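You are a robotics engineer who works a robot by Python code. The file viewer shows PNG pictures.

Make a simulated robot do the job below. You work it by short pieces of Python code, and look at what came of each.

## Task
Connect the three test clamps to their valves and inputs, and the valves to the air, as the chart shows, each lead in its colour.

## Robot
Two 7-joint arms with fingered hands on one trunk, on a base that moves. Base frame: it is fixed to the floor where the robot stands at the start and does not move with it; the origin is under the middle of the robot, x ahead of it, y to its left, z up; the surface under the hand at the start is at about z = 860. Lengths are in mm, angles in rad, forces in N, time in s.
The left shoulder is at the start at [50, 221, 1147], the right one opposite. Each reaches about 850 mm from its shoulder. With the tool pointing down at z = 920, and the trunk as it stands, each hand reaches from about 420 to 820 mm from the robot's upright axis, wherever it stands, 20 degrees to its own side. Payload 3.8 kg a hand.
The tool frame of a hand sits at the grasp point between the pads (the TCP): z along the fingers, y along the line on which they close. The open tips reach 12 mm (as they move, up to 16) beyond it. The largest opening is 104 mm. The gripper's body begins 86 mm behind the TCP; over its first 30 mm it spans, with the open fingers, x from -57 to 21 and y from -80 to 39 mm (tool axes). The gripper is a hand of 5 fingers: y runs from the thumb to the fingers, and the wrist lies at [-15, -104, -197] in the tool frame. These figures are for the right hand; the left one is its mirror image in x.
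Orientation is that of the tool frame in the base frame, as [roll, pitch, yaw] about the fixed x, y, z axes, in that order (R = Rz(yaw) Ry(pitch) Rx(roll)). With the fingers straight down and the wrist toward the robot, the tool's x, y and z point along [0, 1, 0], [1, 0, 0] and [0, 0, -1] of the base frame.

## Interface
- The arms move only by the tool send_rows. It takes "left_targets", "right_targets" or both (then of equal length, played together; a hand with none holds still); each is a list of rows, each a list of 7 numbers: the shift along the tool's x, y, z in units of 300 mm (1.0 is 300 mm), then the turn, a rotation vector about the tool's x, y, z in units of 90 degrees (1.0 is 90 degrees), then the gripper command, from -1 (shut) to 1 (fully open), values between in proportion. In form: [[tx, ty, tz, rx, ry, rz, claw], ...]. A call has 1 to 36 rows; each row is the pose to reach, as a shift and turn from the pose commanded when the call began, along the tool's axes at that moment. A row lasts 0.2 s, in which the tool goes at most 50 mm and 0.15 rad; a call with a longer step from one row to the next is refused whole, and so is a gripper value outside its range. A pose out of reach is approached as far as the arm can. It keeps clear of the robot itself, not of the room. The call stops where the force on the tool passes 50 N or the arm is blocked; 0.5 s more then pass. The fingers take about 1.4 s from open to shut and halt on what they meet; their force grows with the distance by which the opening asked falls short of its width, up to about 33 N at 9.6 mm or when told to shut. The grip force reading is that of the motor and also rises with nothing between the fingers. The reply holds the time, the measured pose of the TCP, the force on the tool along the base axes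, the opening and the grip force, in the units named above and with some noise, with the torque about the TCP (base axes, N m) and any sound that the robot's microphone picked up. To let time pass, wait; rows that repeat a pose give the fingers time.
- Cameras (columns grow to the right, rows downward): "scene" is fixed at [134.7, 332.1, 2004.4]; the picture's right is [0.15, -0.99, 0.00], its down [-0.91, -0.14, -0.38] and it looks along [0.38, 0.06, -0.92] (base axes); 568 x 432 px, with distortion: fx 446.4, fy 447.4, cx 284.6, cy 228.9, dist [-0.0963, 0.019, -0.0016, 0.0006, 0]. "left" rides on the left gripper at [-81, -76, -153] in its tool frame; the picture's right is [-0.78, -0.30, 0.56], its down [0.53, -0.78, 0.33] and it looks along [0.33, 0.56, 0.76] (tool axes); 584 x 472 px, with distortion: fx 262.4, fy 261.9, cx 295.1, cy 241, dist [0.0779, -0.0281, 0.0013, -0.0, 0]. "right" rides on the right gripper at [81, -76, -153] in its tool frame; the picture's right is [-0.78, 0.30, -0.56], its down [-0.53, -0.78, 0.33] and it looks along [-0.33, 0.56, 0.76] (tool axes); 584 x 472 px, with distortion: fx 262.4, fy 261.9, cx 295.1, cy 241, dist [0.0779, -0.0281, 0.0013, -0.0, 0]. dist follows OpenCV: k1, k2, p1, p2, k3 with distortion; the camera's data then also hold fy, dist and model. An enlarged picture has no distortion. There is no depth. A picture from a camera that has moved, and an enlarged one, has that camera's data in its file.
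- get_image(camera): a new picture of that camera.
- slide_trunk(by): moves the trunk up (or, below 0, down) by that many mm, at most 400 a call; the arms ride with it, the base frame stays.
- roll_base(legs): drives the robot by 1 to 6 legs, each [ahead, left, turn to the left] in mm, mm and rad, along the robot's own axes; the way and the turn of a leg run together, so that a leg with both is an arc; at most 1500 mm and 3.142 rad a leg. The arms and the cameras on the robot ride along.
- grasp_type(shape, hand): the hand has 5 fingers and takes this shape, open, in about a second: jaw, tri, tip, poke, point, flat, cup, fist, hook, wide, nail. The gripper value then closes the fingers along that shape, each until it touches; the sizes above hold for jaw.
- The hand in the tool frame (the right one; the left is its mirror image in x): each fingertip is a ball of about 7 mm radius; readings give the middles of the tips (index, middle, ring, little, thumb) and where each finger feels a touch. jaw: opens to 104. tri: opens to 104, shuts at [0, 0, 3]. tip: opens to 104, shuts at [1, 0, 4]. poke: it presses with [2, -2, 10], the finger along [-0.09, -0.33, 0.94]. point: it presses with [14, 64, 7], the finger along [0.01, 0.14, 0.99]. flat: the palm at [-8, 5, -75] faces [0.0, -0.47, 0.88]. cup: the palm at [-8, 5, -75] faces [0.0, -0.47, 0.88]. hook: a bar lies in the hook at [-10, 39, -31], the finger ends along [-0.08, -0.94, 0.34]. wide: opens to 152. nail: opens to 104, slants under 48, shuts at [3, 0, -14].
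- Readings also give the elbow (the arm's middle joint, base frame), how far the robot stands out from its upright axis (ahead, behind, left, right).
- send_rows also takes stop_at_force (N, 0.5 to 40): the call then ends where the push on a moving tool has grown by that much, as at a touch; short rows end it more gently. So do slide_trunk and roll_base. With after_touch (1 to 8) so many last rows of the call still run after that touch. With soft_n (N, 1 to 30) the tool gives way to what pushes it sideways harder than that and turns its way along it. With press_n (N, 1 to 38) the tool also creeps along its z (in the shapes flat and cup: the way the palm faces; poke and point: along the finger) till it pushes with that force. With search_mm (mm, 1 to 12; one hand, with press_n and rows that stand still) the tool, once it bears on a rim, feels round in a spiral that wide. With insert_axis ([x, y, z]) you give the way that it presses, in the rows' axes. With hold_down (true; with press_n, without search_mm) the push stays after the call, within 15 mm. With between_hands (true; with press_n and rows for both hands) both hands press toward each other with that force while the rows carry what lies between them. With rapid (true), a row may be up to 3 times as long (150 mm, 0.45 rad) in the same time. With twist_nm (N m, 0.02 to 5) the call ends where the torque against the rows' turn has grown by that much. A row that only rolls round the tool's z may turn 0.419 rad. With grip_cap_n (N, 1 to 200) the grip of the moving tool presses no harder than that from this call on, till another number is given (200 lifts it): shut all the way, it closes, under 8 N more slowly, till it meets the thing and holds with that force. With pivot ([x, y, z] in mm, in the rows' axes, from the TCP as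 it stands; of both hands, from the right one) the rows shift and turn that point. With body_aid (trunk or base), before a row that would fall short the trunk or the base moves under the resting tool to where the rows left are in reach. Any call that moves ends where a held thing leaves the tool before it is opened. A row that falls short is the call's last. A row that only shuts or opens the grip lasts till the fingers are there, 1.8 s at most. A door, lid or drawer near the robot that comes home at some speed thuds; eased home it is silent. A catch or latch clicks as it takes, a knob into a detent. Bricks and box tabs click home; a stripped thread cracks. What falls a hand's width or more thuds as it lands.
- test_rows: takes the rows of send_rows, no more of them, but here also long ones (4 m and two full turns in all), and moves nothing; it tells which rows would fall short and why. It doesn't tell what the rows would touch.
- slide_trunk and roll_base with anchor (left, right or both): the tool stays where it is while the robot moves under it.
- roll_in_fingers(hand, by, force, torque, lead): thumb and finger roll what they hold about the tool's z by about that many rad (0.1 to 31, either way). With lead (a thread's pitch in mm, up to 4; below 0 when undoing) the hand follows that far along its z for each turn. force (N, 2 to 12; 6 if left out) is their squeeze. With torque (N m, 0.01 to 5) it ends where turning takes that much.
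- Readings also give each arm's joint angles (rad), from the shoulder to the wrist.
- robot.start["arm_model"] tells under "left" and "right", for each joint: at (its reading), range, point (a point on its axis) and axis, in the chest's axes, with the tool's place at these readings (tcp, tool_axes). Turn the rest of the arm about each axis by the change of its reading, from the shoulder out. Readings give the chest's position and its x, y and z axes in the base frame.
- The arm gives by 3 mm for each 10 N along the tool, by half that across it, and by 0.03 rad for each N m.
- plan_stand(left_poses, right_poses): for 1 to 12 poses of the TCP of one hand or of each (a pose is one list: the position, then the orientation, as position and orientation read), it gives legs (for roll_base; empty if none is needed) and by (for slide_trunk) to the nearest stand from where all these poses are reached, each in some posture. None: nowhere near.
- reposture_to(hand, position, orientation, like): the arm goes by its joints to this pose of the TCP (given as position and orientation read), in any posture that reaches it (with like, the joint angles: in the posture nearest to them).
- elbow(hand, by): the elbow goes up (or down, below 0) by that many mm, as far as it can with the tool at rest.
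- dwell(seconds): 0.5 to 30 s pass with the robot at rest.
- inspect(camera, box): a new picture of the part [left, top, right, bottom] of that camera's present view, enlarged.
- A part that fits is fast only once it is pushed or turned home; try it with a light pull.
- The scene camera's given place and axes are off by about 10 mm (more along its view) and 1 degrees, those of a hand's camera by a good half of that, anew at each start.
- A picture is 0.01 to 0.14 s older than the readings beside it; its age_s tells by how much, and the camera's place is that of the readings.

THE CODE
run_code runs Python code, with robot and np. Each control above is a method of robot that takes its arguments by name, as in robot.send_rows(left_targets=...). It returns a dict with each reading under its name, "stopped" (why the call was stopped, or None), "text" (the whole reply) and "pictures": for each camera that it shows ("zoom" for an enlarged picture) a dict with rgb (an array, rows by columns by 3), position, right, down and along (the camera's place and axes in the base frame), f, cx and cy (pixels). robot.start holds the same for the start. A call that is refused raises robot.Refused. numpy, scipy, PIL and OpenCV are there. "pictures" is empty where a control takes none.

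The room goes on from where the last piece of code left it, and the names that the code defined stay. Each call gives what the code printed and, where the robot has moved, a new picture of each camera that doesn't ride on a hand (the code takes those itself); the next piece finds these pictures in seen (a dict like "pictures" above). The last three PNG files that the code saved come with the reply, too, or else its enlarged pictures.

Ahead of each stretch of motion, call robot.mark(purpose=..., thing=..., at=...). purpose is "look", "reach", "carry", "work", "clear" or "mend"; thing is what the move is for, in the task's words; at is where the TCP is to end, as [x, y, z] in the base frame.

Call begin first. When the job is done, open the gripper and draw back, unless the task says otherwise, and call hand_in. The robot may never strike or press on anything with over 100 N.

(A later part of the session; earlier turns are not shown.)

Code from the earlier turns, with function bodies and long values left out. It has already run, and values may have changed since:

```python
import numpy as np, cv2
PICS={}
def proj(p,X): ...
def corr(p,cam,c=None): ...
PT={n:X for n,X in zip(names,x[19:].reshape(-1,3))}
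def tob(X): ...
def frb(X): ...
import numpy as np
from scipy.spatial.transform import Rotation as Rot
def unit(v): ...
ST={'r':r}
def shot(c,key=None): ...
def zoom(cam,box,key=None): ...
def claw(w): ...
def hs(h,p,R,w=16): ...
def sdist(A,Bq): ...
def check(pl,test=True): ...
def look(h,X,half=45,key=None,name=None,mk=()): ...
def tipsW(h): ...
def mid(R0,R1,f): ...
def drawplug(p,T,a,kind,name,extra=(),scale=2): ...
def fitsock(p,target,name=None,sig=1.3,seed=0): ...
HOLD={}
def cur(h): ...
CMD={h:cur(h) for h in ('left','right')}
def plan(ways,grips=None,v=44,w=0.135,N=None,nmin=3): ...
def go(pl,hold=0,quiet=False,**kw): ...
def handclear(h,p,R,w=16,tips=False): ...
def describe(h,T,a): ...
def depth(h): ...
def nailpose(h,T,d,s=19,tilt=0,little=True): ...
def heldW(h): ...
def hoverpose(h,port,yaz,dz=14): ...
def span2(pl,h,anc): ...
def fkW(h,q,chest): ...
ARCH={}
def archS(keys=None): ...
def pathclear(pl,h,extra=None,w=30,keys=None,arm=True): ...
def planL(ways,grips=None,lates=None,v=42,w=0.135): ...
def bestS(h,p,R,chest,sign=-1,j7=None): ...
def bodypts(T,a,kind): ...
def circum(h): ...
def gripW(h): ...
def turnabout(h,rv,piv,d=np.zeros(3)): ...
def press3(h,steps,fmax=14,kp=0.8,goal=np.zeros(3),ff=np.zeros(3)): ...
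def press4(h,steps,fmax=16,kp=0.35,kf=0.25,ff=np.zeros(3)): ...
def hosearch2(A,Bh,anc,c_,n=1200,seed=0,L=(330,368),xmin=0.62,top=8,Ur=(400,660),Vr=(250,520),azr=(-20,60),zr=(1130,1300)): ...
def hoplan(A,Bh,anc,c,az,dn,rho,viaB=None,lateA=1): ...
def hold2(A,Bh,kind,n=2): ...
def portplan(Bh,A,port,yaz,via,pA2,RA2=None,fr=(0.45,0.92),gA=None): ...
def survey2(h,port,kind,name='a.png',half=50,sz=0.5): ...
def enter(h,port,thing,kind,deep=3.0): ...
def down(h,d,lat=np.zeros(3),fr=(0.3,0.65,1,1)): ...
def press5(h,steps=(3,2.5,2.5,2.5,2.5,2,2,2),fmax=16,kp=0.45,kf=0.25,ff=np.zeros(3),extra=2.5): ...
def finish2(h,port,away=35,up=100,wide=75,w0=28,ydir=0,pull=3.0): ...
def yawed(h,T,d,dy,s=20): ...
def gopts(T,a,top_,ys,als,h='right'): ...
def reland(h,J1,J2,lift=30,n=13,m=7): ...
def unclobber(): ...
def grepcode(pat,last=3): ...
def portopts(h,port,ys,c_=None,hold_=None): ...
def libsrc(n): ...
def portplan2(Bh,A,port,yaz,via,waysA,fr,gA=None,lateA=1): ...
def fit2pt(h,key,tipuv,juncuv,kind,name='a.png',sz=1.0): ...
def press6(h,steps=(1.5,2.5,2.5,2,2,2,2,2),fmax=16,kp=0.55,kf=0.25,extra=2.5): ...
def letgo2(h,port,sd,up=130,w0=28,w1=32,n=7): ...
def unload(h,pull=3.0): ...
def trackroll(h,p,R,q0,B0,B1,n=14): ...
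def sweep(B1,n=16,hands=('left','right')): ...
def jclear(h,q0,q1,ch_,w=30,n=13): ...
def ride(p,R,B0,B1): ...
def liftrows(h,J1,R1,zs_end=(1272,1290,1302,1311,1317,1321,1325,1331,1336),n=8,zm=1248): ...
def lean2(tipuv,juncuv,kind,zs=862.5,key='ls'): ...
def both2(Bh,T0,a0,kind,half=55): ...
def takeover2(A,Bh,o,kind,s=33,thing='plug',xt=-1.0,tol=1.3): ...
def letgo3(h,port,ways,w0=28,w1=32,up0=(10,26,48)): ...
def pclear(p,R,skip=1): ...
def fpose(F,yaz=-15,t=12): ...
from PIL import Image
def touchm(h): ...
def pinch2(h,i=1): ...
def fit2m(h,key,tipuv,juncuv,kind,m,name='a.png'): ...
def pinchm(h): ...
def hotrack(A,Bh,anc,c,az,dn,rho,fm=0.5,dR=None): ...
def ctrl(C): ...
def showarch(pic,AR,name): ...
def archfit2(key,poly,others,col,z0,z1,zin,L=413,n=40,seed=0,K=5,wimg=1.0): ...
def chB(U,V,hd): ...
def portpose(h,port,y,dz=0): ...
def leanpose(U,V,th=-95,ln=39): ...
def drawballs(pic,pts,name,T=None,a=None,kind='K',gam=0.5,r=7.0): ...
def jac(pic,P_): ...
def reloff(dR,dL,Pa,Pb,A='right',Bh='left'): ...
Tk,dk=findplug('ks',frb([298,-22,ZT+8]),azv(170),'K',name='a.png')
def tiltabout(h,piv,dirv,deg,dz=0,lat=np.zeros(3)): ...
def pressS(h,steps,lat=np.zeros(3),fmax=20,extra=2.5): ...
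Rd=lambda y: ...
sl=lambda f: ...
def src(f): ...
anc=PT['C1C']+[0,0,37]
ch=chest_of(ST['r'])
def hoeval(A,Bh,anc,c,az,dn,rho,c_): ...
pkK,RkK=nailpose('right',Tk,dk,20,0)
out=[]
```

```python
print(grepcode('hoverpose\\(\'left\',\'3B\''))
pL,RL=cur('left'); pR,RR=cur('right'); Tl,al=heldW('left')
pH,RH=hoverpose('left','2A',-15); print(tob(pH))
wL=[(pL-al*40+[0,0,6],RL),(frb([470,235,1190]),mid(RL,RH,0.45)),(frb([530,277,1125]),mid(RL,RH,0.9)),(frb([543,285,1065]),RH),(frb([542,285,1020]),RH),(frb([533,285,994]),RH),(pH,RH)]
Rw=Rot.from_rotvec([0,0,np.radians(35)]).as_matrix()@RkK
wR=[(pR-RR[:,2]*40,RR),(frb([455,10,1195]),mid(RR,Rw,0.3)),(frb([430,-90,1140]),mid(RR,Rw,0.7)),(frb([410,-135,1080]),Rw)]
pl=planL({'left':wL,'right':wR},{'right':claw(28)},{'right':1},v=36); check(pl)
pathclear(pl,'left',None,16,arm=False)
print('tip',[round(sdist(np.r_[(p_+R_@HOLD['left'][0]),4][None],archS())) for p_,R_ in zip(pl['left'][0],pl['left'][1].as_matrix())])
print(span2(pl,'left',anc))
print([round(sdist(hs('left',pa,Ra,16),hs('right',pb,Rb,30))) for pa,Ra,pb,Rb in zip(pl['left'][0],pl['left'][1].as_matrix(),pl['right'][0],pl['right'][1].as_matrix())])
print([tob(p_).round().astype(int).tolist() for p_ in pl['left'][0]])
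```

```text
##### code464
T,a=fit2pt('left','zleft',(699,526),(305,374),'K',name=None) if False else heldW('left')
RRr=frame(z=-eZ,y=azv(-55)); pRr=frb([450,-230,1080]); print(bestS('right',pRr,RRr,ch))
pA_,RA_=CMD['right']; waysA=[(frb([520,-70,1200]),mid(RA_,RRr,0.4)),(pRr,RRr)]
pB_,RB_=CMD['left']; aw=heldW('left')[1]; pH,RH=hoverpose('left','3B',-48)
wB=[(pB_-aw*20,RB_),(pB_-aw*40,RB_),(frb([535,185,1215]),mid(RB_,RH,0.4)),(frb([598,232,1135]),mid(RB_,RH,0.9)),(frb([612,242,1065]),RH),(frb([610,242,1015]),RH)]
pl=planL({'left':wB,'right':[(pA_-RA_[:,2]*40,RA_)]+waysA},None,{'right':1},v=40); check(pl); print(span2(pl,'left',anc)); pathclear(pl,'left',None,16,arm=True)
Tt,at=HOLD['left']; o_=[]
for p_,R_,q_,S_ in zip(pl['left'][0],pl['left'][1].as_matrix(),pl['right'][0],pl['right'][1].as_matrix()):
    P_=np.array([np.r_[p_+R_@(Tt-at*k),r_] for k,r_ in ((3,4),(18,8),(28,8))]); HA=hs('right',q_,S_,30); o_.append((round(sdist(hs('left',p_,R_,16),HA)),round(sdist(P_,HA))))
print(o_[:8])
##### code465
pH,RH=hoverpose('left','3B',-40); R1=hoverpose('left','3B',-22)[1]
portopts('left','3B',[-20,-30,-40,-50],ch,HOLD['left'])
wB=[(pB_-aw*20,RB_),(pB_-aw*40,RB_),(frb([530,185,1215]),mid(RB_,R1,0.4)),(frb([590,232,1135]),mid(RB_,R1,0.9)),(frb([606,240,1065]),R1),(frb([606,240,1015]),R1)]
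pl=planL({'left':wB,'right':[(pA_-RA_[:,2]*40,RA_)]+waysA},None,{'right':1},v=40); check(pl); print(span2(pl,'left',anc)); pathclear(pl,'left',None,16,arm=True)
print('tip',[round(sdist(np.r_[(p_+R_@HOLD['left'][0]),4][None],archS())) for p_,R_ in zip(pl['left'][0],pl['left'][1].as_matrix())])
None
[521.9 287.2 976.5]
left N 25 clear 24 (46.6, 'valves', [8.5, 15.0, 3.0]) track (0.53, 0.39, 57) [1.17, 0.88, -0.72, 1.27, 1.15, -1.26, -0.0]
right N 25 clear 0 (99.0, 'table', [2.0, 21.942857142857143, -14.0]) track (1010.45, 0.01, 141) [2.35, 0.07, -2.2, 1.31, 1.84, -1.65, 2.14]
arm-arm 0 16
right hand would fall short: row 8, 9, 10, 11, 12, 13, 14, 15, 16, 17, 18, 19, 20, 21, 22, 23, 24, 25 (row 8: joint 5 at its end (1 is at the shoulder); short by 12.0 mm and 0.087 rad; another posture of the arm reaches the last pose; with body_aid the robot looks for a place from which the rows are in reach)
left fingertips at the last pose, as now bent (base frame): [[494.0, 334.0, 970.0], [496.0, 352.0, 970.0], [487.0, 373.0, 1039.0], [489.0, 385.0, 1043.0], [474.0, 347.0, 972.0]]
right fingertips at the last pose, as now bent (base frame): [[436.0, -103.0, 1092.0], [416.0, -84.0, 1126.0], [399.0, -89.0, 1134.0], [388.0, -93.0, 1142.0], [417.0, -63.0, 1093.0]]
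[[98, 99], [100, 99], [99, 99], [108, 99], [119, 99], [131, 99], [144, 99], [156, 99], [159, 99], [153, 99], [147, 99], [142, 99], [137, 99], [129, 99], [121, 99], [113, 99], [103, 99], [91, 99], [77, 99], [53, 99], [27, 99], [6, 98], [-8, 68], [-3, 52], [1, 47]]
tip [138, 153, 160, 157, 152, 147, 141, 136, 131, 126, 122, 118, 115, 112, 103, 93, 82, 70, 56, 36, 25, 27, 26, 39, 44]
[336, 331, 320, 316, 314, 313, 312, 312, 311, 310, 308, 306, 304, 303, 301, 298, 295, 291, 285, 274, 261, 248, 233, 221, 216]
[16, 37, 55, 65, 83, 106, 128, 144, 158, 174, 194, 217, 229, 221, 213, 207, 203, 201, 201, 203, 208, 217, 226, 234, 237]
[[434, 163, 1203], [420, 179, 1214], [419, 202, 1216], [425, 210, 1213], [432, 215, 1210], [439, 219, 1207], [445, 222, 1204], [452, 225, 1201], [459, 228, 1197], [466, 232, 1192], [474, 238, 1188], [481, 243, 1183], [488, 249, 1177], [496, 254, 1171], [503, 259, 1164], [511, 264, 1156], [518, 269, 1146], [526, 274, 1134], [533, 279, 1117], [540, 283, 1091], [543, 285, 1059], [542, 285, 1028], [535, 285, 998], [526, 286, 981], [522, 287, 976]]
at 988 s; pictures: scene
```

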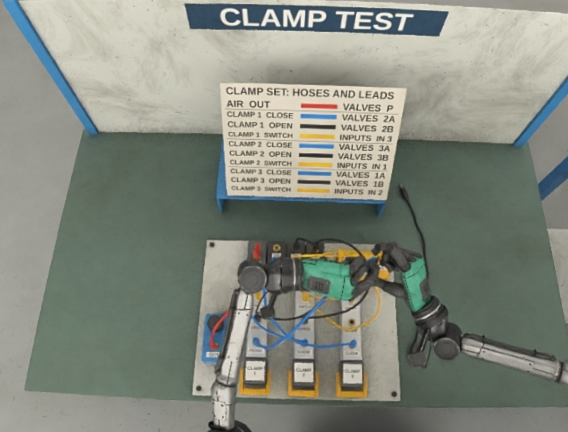

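```python
pw=frb([410,-150,1090]); s,qw=bestS('right',pw,Rw,ch); print(s,qw.round(2))
q0=np.array(ST['r']['right_joint angles']); p0f,R0f=fkW('right',q0,ch); off=pR-p0f
way=[]
for f,g in ((0.25,0.15),(0.5,0.4),(0.75,0.7)):
    q=q0+(qw-q0)*np.array([f,f,f,f,f,f,g]); p_,R_=fkW('right',q,ch); print(tob(p_),tob(R_[:,2]),tob(R_[:,1]),q.round(2)); way.append((p_,R_))
wR=[(pR-RR[:,2]*40,RR),(frb([452,20,1190]),way[0][1]),(frb([440,-60,1165]),way[1][1]),(frb([422,-120,1125]),way[2][1]),(pw,Rw)]
pl=planL({'left':wL,'right':wR},{'right':claw(28)},{'right':1},v=36); check(pl)
print([round(sdist(hs('left',pa,Ra,16),hs('right',pb,Rb,30))) for pa,Ra,pb,Rb in zip(pl['left'][0],pl['left'][1].as_matrix(),pl['right'][0],pl['right'][1].as_matrix())])
Tt,at=HOLD['left']
print([round(sdist(np.array([np.r_[p_+R_@(Tt-at*k),r_] for k,r_ in ((3,4),(18,8),(28,8))]),hs('right',q_,S_,30))) for p_,R_,q_,S_ in zip(pl['left'][0],pl['left'][1].as_matrix(),pl['right'][0],pl['right'][1].as_matrix())][:8])
pathclear(pl,'right',None,28,arm=False)
```

```text
0.33 [ 2.4  0.1 -2.2  1.3  1.8 -1.7  2.1]
[ 403.3  185.2 1120.2] [ 0.1  0.8 -0.6] [0.7 0.4 0.6] [ 2.   0.2 -2.   1.5  2.4  0.2  0.1]
[ 378.   126.9 1048.8] [-0.3  0.5 -0.8] [0.9 0.5 0. ] [ 2.1  0.1 -2.   1.4  2.2 -0.4  0.7]
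[ 393.3    4.  1028. ] [-0.3  0.3 -0.9] [ 0.9 -0.2 -0.4] [ 2.2  0.1 -2.1  1.4  2.  -1.1  1.4]
left N 37 clear 36 (46.6, 'valves', [8.5, 15.0, 3.0]) track (0.37, 0.39, 48) [1.08, 0.8, -0.53, 1.27, 1.03, -1.34, -0.04]
right N 37 clear 0 (99.0, 'table', [2.0, 21.961389961389962, -14.0]) track (1.01, 0.27, 141) [2.38, 0.1, -2.22, 1.33, 1.84, -1.65, 2.11]
arm-arm 0 14
[14, 27, 46, 57, 67, 84, 104, 120, 134, 145, 157, 171, 188, 202, 216, 230, 247, 265, 283, 300, 307, 302, 300, 290, 281, 272, 263, 255, 248, 242, 240, 240, 241, 244, 249, 254, 255]
[7, 10, 24, 42, 59, 80, 102, 120]
[[110, 99], [111, 99], [113, 99], [117, 99], [123, 99], [128, 99], [135, 99], [143, 99], [150, 99], [158, 99], [166, 99], [176, 99], [189, 99], [196, 99], [200, 99], [204, 99], [209, 99], [216, 99], [223, 99], [229, 99], [235, 99], [242, 99], [249, 99], [255, 99], [256, 99], [256, 99], [255, 99], [253, 99], [249, 99], [246, 99], [244, 99], [241, 99], [238, 99], [236, 99], [235, 99], [234, 99], [233, 99]]
at 988 s; pictures: none, as the robot has not moved
```

```python
wL=[(pL-al*20+[0,0,2],RL),(pL-al*42+[0,0,6],RL),(frb([470,235,1190]),mid(RL,RH,0.45)),(frb([530,277,1125]),mid(RL,RH,0.9)),(frb([543,285,1068]),RH)]
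wR=[(pR-RR[:,2]*40,RR),(frb([452,20,1190]),mid(way[0][1],RR,0.2)),(frb([440,-60,1165]),way[1][1]),(frb([425,-130,1120]),mid(way[2][1],Rw,0.3))]
pl=planL({'left':wL,'right':wR},{'right':claw(28)},{'right':1},v=40); check(pl)
print([round(sdist(np.array([np.r_[p_+R_@(Tt-at*k),r_] for k,r_ in ((3,4),(18,8),(28,8))]),hs('right',q_,S_,30))) for p_,R_,q_,S_ in zip(pl['left'][0],pl['left'][1].as_matrix(),pl['right'][0],pl['right'][1].as_matrix())][:8])
print([tob(p_).round().astype(int).tolist() for p_ in pl['left'][0]])
```

```text
left N 28 clear 0 (99.0, 'table', [-8.5, 15.0, 3.0]) track (0.38, 0.39, 45) [1.38, 0.73, -0.63, 1.09, 1.05, -1.46, -0.08]
right N 28 clear 0 (99.0, 'table', [2.0, 21.948979591836736, -14.0]) track (0.84, 0.27, 129) [2.39, 0.33, -2.12, 1.36, 1.94, -1.33, 1.42]
arm-arm 0 14
every row is in reach
left fingertips at the last pose, as now bent (base frame): [[515.0, 335.0, 1062.0], [517.0, 353.0, 1061.0], [508.0, 374.0, 1130.0], [510.0, 386.0, 1135.0], [495.0, 348.0, 1064.0]]
right fingertips at the last pose, as now bent (base frame): [[462.0, -88.0, 1125.0], [442.0, -93.0, 1164.0], [433.0, -109.0, 1171.0], [429.0, -121.0, 1178.0], [423.0, -69.0, 1139.0]]
[7, 14, 35, 53, 77, 103, 127, 147]
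[[434, 162, 1202], [424, 177, 1210], [415, 197, 1218], [420, 207, 1216], [425, 212, 1214], [430, 215, 1211], [435, 218, 1209], [440, 221, 1207], [446, 223, 1204], [451, 225, 1201], [456, 227, 1198], [461, 230, 1195], [467, 233, 1192], [472, 237, 1188], [478, 241, 1184], [484, 245, 1181], [489, 249, 1176], [495, 253, 1172], [500, 257, 1167], [506, 261, 1161], [511, 265, 1155], [517, 268, 1147], [523, 272, 1139], [528, 276, 1129], [534, 279, 1113], [539, 283, 1088], [542, 284, 1073], [543, 285, 1068]]
at 988 s; pictures: scene
```

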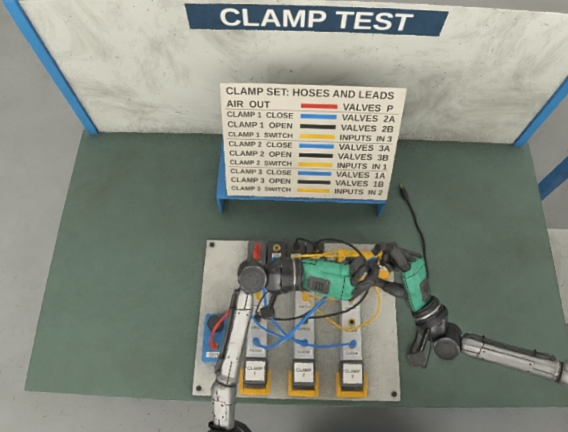

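```python
robot.mark(purpose='carry',thing='blue plug to VALVES 2A',at=[float(x) for x in pH])
go(pl,hold=1); print(np.round(ST['r']['right_joint angles'],2)); print(circum('left'))
z=look('left',frb([520,285,1000]),110,'l1'); showarch(z,{k:ARCH[k] for k in ('B1','Y2','Y3','K1','K2','B2')},'a.png')
z=look('scene',frb([470,290,1000]),170,'sc1'); Image.fromarray(z['rgb']).resize((1136,864),Image.LANCZOS).save('b.png')
```

```text
["left joints allow a turn about the tool's z of: [0.524, -1.745]", "right joints allow a turn about the tool's z of: [1.047, -2.443]"]
err [-0.7  3.   2.4] 0.004 t 994.5 None [] left [ 544.   280.7 1066. ] F [-0.4, -0.5, 0.3] w 6.3 g 12.0 tips [-9.8, 10.7, 5.5] [0.2, -11.8, 3.4] touch [[-6.1, 6.9, 5.0], [5.3, 6.1, 6.3], [-0.4, -7.6, 2.8]]
err [-2.2 -0.8  1.5] 0.007 t 994.5 None [] right [ 426.3 -128.9 1118.9] F [0.5, 0.0, 0.2] w 28.9 g 0.1 tips [1.6, 21.2, -14.8] [1.6, -22.3, -14.4] touch []
[ 2.4  0.3 -2.1  1.4  1.9 -1.3  1.4]
(array([-1.8,  0.8,  4.1]), np.float64(12.74499321233308))
at 994 s; pictures: scene, a.png, b.png
```

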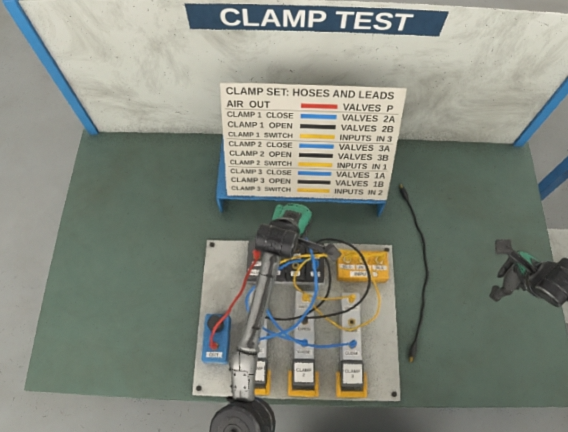

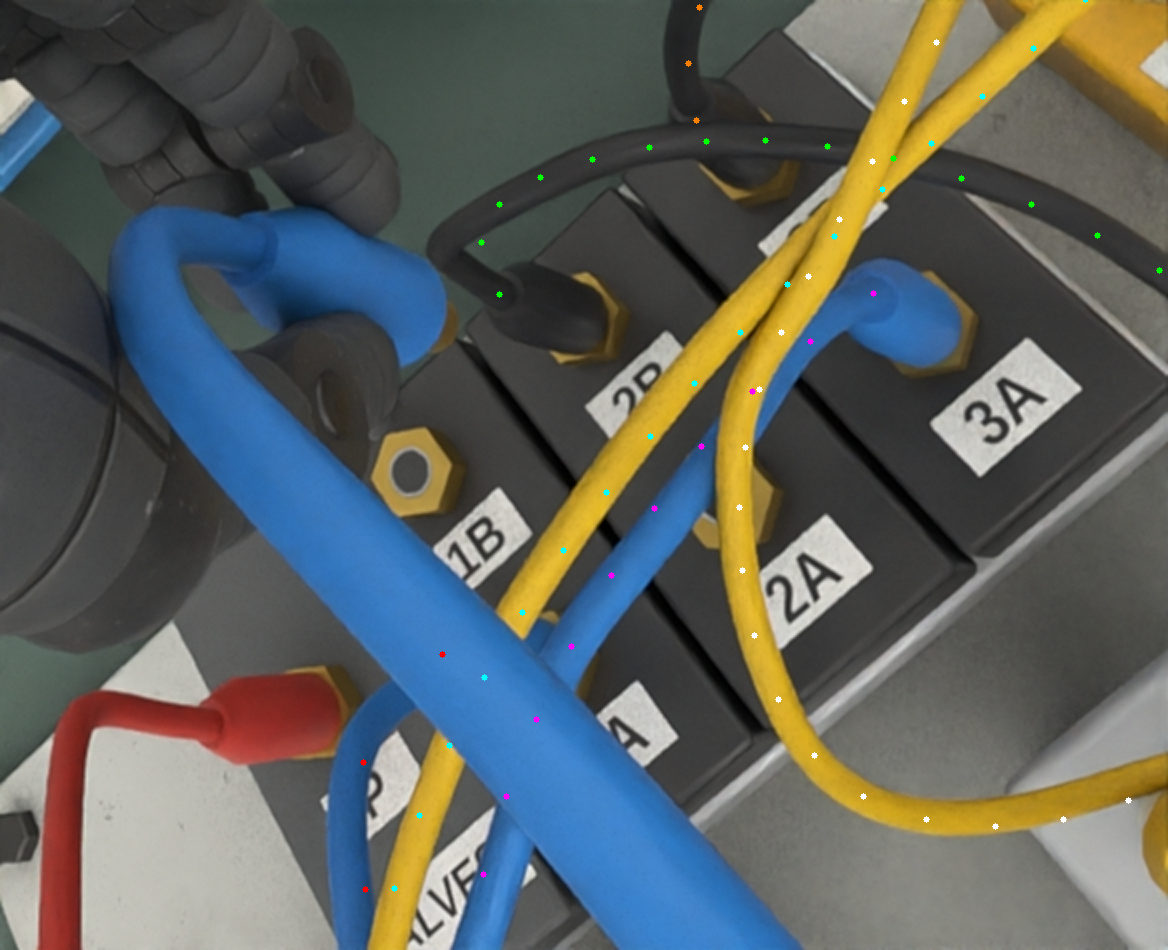

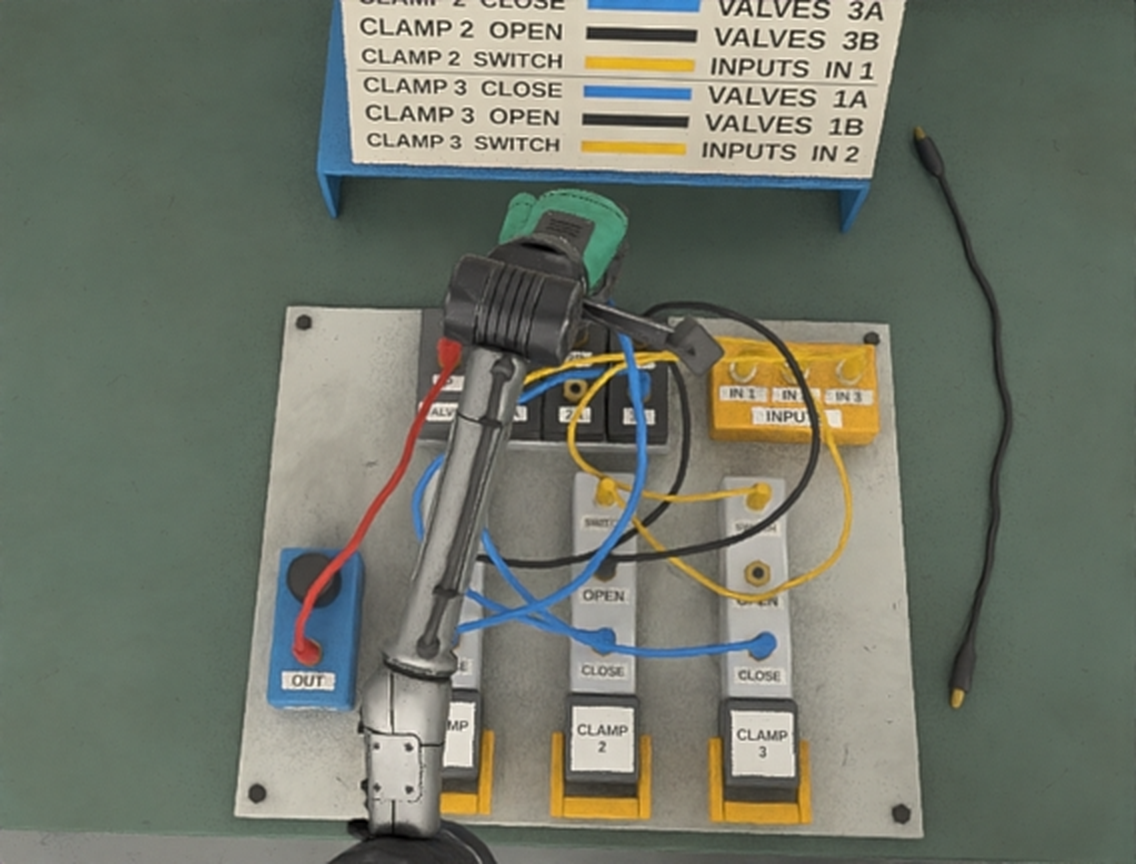

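```python
pl=plan({'left':[(frb([543,286,1025]),RH),(frb([537,286,998]),RH),(frb([528,287,983]),RH),(pH,RH)]},v=14); check(pl)
go(pl,hold=1); print(circum('left'))
T,a,X=survey2('left','2A','K')
```

```text
left N 10 clear 9 (46.6, 'valves', [8.5, 15.0, 3.0]) track (0.02, 0.74, 69) [1.34, 0.96, -1.02, 1.26, 1.32, -1.15, 0.03]
arm-arm 0 253
every row is in reach
left fingertips at the last pose, as now bent (base frame): [[494.0, 334.0, 970.0], [496.0, 352.0, 970.0], [488.0, 373.0, 1039.0], [489.0, 385.0, 1043.0], [474.0, 347.0, 972.0]]
["left joints allow a turn about the tool's z of: [0.873, -1.92]"]
err [-1.3  1.2  1.6] 0.005 t 997.0 None [] left [524.8 285.5 976.7] F [0.7, 1.2, 0.7] w 6.3 g 12.6 tips [-9.8, 10.7, 5.5] [0.2, -11.8, 3.4] touch [[-6.3, 7.3, 3.8], [5.5, 5.9, 5.1], [0.3, -6.4, 2.7]]
(array([-1.8,  0.8,  4.1]), np.float64(12.74499321233308))
score 11 left tip(tool) [ 3.2 -0.7 36.4] alpha -5.8 ay -2.8 s 32.6 off [0.3 1.8 0.1] tip(bench) [521.8 288.3 938.4] tilt 6.1
  socket shift [-1.1  0.7 -0.3]  tip-hole [ 0.4  2.4 12.8]  axis [ -6.6   8.4 -99.4] hole px [712.4 562.4]
at 997 s; pictures: scene, a.png
```

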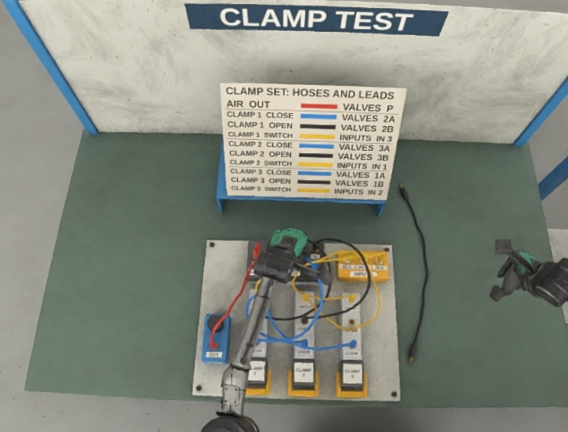

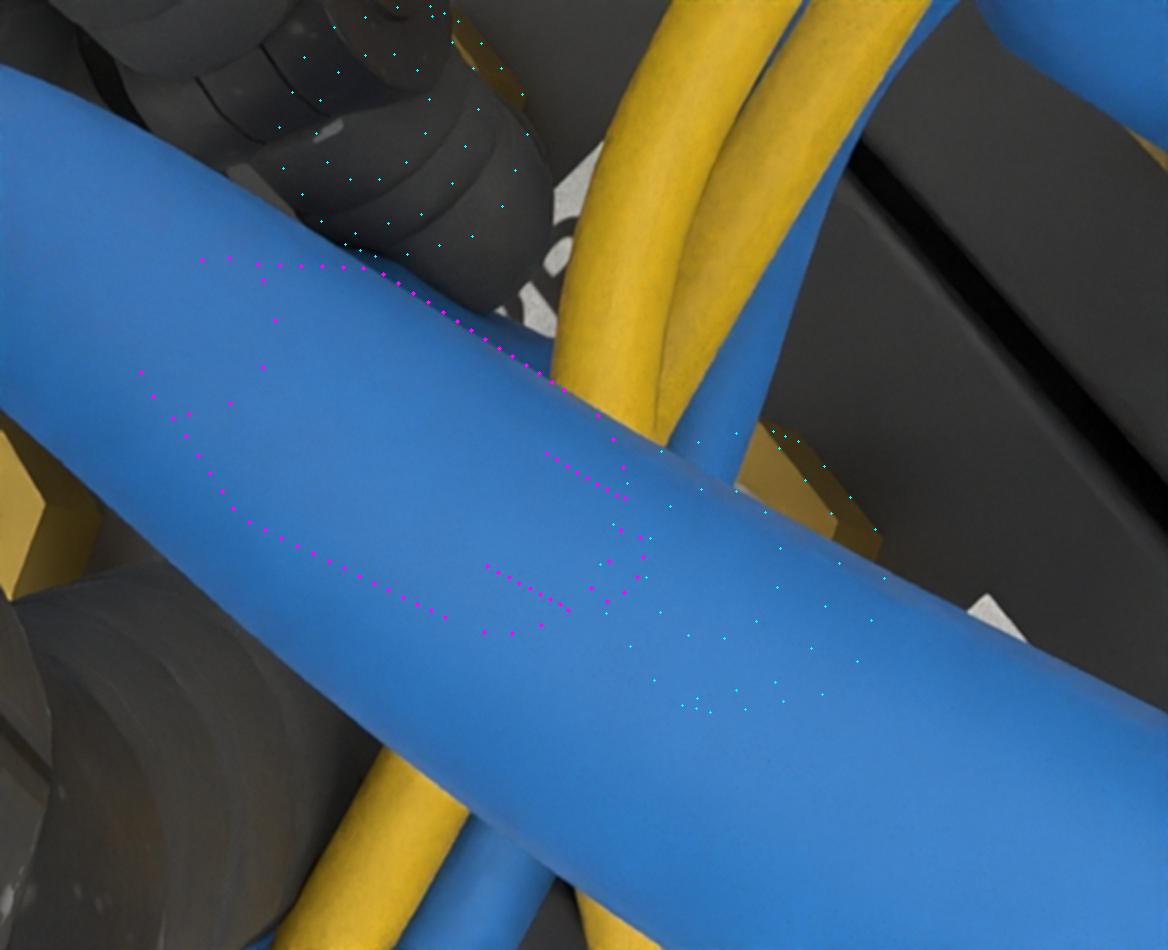

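```python
HOLD['left']=(Tt.copy(),at.copy()); print(HOLD['left'])
def camM(z): return np.array(z['position']),np.stack([z['right'],z['down'],z['along']],1)
zc=look('left',heldW('left')[0],130,'l2')
raw=shot('left')
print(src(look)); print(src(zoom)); print(PICS['l1'].keys())
drawplug(zc,*heldW('left'),'K','a.png',[X]+list(tipsW('left')[[0,1,4]]))
z=look('scene',PT['2A']+[0,0,30],70,'sc1'); Image.fromarray(z['rgb']).resize((1136,864),Image.LANCZOS).save('b.png')
z=look('right',PT['2A']+[0,0,30],120,'r1'); Image.fromarray(z['rgb']).resize((1136,864),Image.LANCZOS).save('c.png')
```

```text
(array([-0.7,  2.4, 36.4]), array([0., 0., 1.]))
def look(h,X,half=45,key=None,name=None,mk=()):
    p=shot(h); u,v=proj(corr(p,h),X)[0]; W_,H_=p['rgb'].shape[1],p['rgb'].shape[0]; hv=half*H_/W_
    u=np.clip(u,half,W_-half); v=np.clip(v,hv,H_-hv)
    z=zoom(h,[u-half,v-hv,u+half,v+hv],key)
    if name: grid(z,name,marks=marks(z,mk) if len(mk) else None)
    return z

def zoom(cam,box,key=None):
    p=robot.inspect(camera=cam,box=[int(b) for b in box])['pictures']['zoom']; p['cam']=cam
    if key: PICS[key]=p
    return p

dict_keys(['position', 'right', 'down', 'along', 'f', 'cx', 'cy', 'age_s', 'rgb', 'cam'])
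at 997 s; pictures: a.png, b.png, c.png
```

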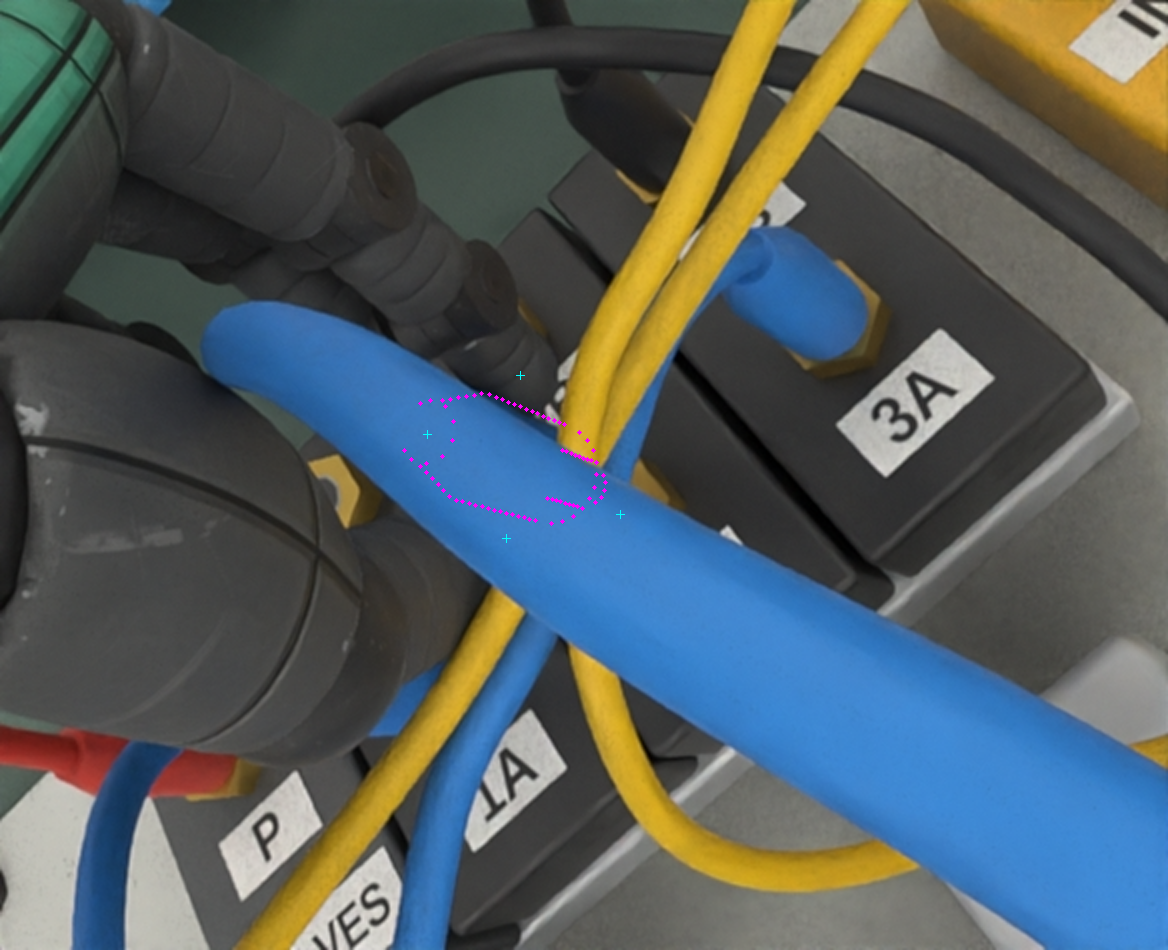

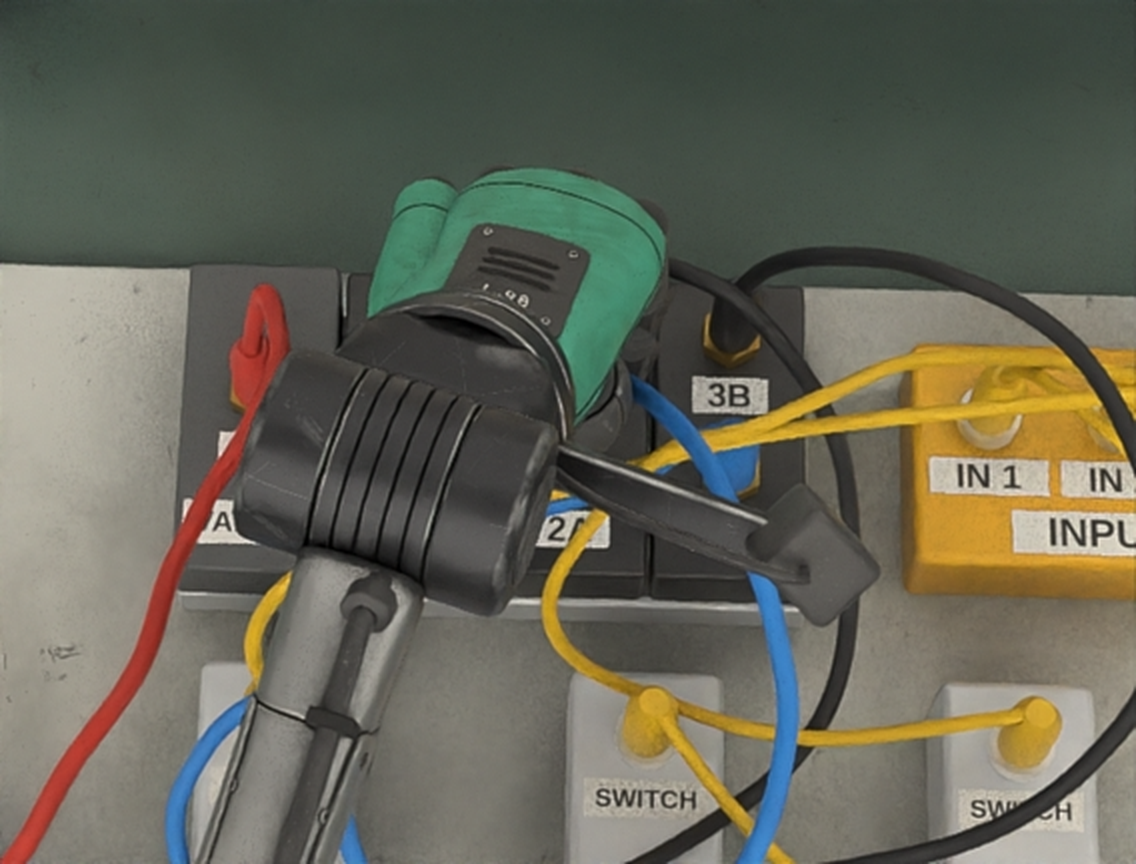

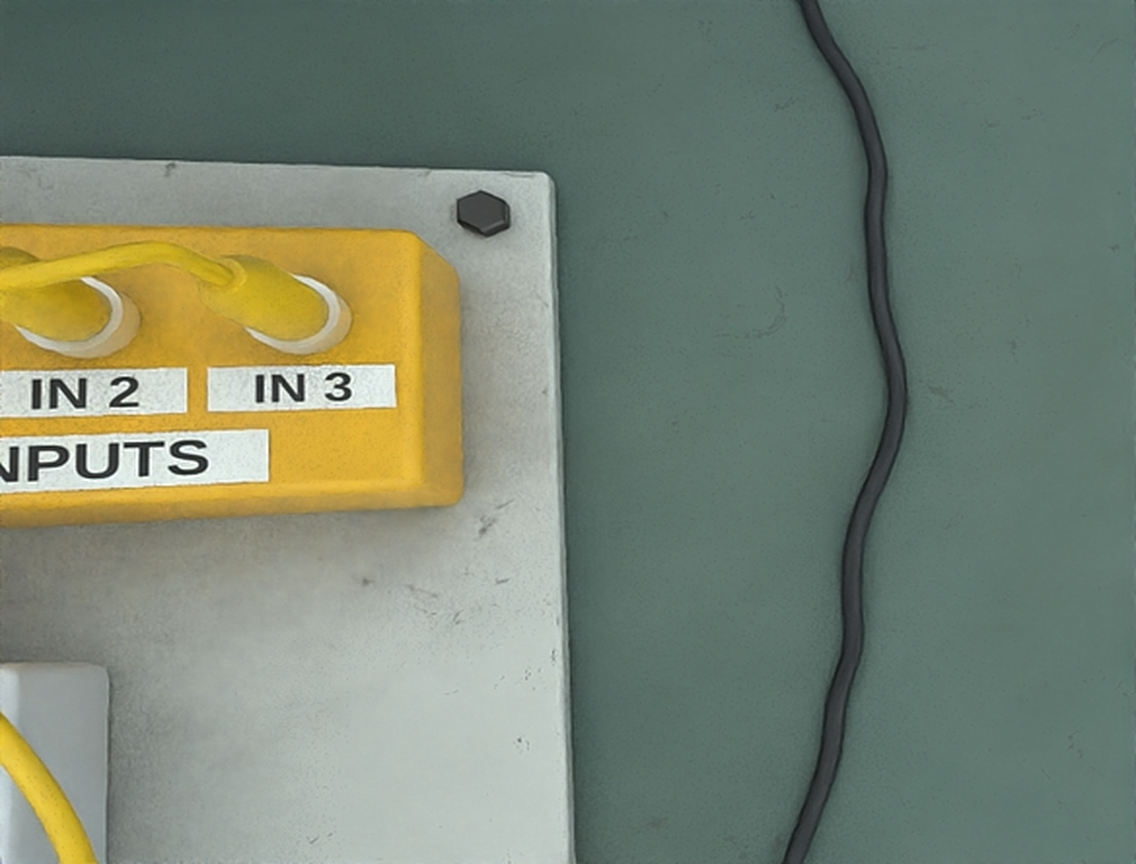

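```python
def handat(z,zc,h):
    p,R=cur(h); c1,M1=camM(z); c2,M2=camM(zc); Q=M1@M2.T
    return c1+Q@(p-c2),Q@R
p1,R1=handat(PICS['l1'],zc,'left'); print(tob(p1))
im=drawplug(PICS['l1'],p1+R1@Tt,R1@at,'K',None)
Image.fromarray(im[130:480,150:580]).resize((1290,1050),Image.BICUBIC).save('a.png')
drawplug(PICS['last_left'],*heldW('left'),'K','b.png',[X]+list(tipsW('left')[[0,1,4]]))
```

```text
[ 543.7  282.  1065.6]
at 997 s; pictures: a.png, b.png
```

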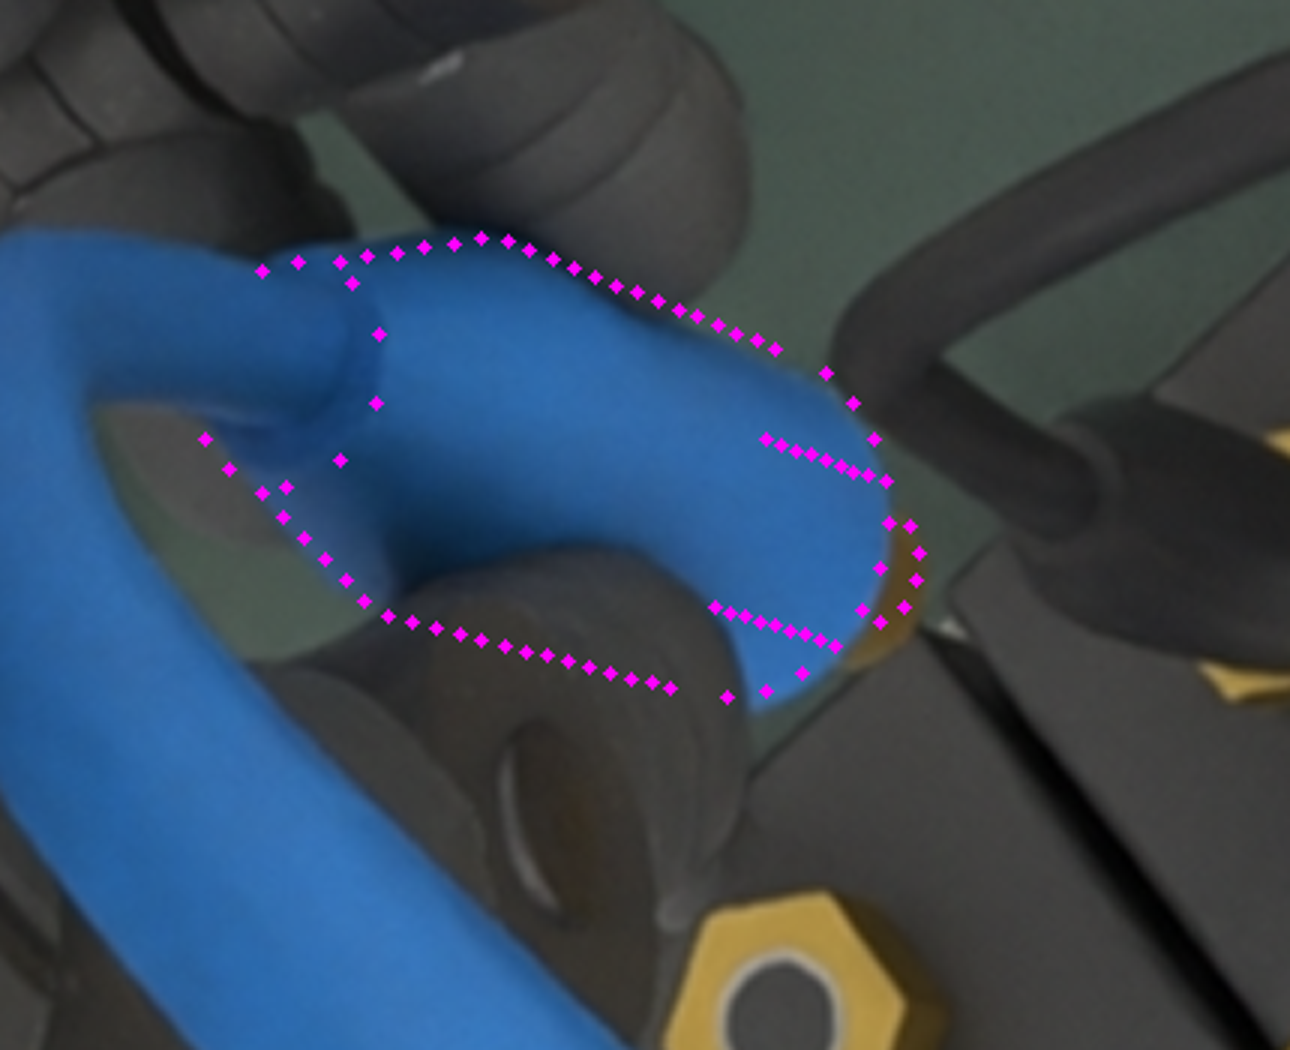

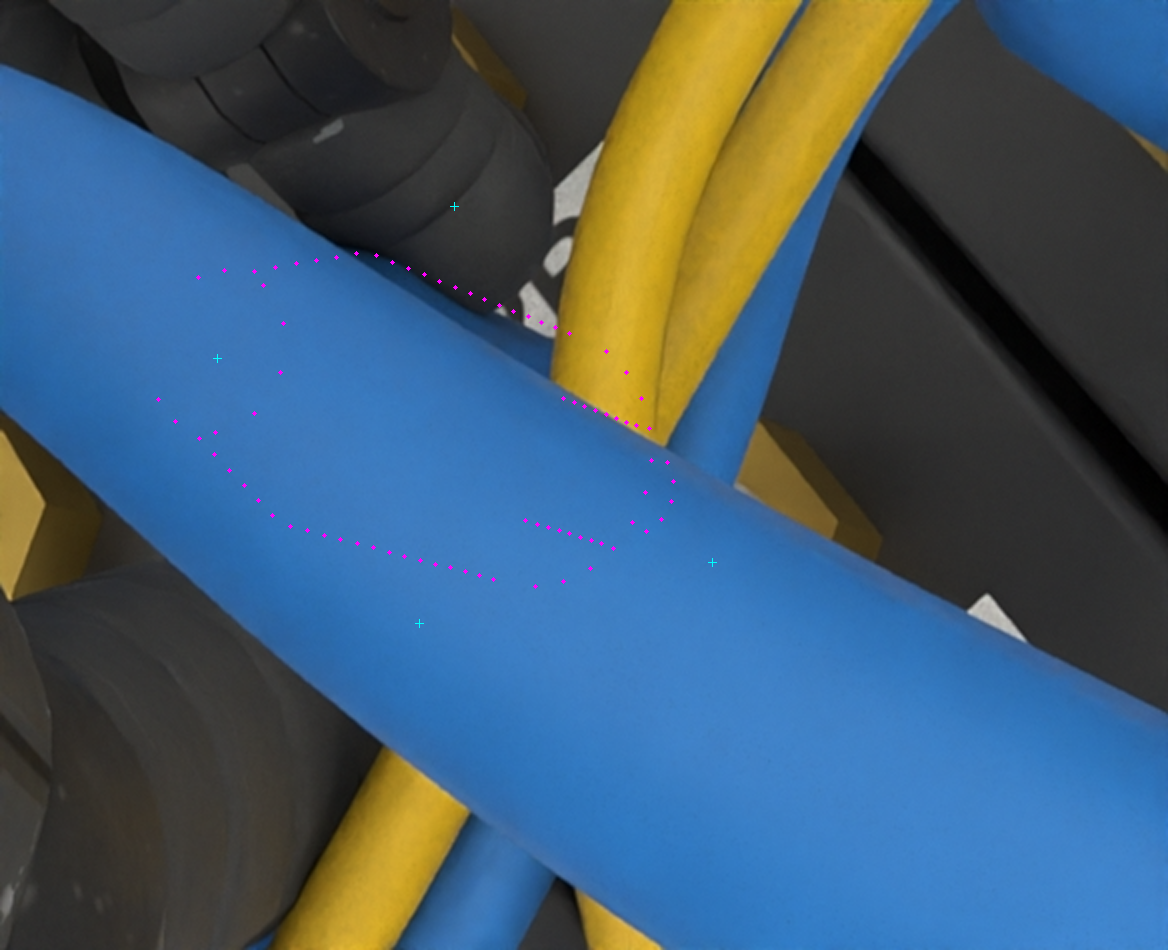

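```python
q=corr(PICS['l1'],'left'); T1=p1+R1@Tt; J1=T1-R1@at*50
def mv(P_,du,dv): d=(P_-q['position'])@q['along']; return P_+(q['right']*du+q['down']*dv)*d/(2*q['f'])
T1n=mv(T1,0.5,7); J1n=mv(J1,0,-4)
HOLD['left']=(R1.T@(T1n-p1),R1.T@unit(T1n-J1n)); describe('left',*heldW('left')); print(depth('left'))
pH2,RH2=hoverpose('left','2A',1); pH2=X+[0,0,7]-RH2@HOLD['left'][0]
e=CMD['left'][0]-cur('left')[0]
robot.mark(purpose='work',thing='blue plug into VALVES 2A',at=(X-[0,0,13.4]-RH2@HOLD['left'][0]).tolist())
pl=plan({'left':[(pH2+0.5*e*[1,1,0],RH2)]},v=10,w=0.09); go(pl,hold=1); print(depth('left'),circum('left'))
z=look('left',X+[0,0,18],50,'i1'); drawplug(z,*heldW('left'),'K','a.png',[X])
```

```text
left tip(tool) [-0.2  1.6 36.8] alpha -2.7 ay 0.8 s 32.9 off [-1.3  2.   0. ] tip(bench) [523.1 284.4 938. ] tilt 1.4
[ 1.7 -1.4 12.4]
["left joints allow a turn about the tool's z of: [1.222, -1.745]"]
err [-1.3  1.2  0.6] 0.005 t 998.6 None [] left [521.3 286.9 968.1] F [0.2, 0.0, 0.4] w 6.3 g 11.9 tips [-9.8, 10.7, 5.5] [0.2, -11.8, 3.4] touch [[-5.9, 6.9, 3.5], [4.8, 5.3, 4.4], [-0.2, -7.4, 3.3]]
[ 0.5 -0.6  6.4] (array([-1.8,  0.8,  4.1]), np.float64(12.74499321233308))
at 999 s; pictures: scene, a.png
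```

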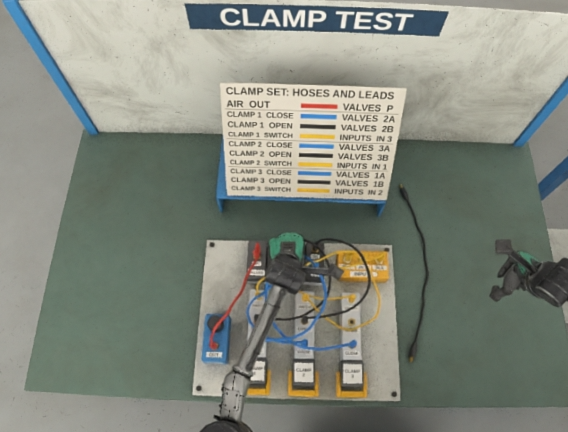

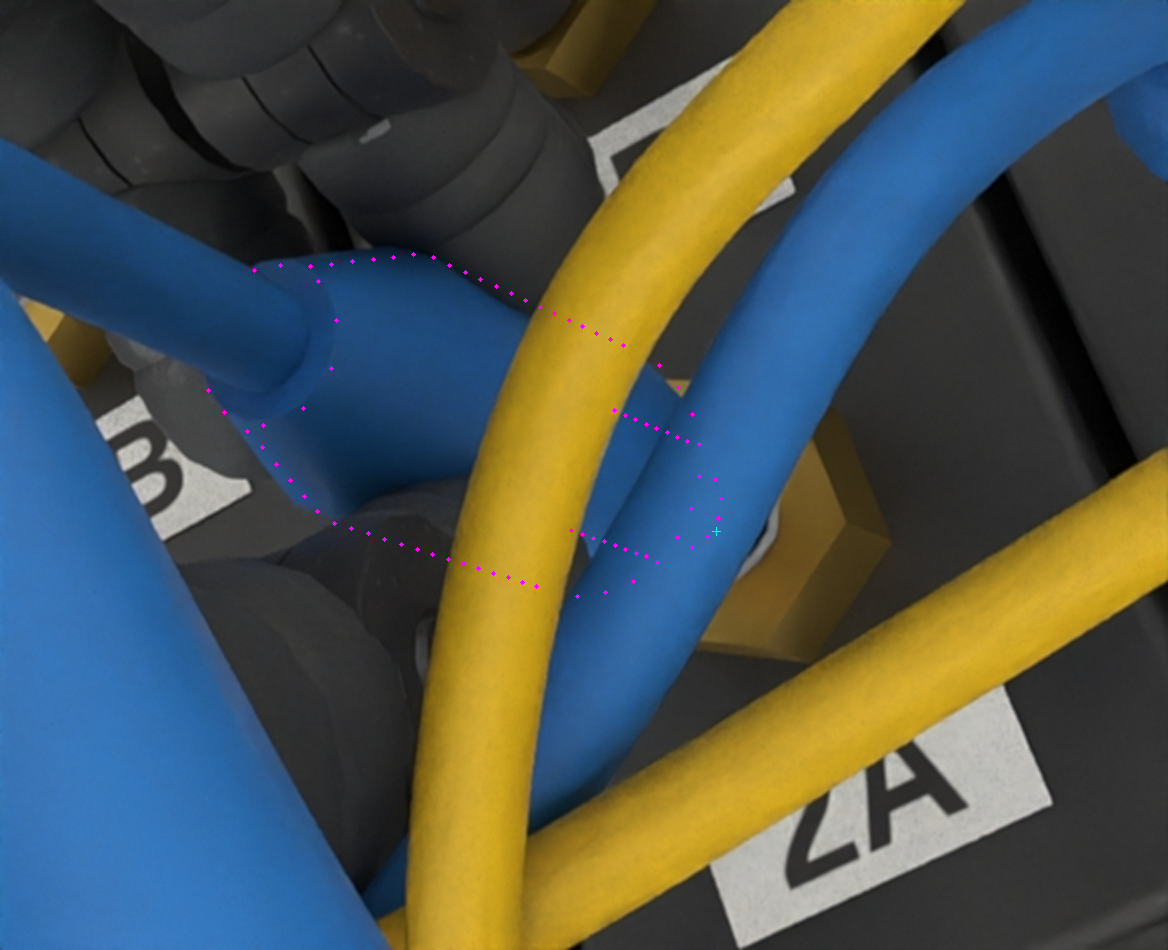

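```python
sh,uv=fitsock(PICS['i1'],'2A'); print(tob(sh)); X2=PT['2A']+sh
im=drawplug(PICS['i1'],*heldW('left'),'K',None)
for u,v in uv: cv2.circle(im,(int(round((u+.5)*2-.5)),int(round((v+.5)*2-.5))),2,(0,255,255),-1)
Image.fromarray(im[300:720,520:960]).resize((1100,1050),Image.BICUBIC).save('a.png')
print((proj(corr(PICS['i1'],'left'),X2)[0]+.5)*2-.5, tob(X2), tob(X))
```

```text
[0.  0.1 1.4]
[706.6 508.3] [522.5 285.3 927.4] [521.4 285.9 925.7]
at 999 s; pictures: a.png
```

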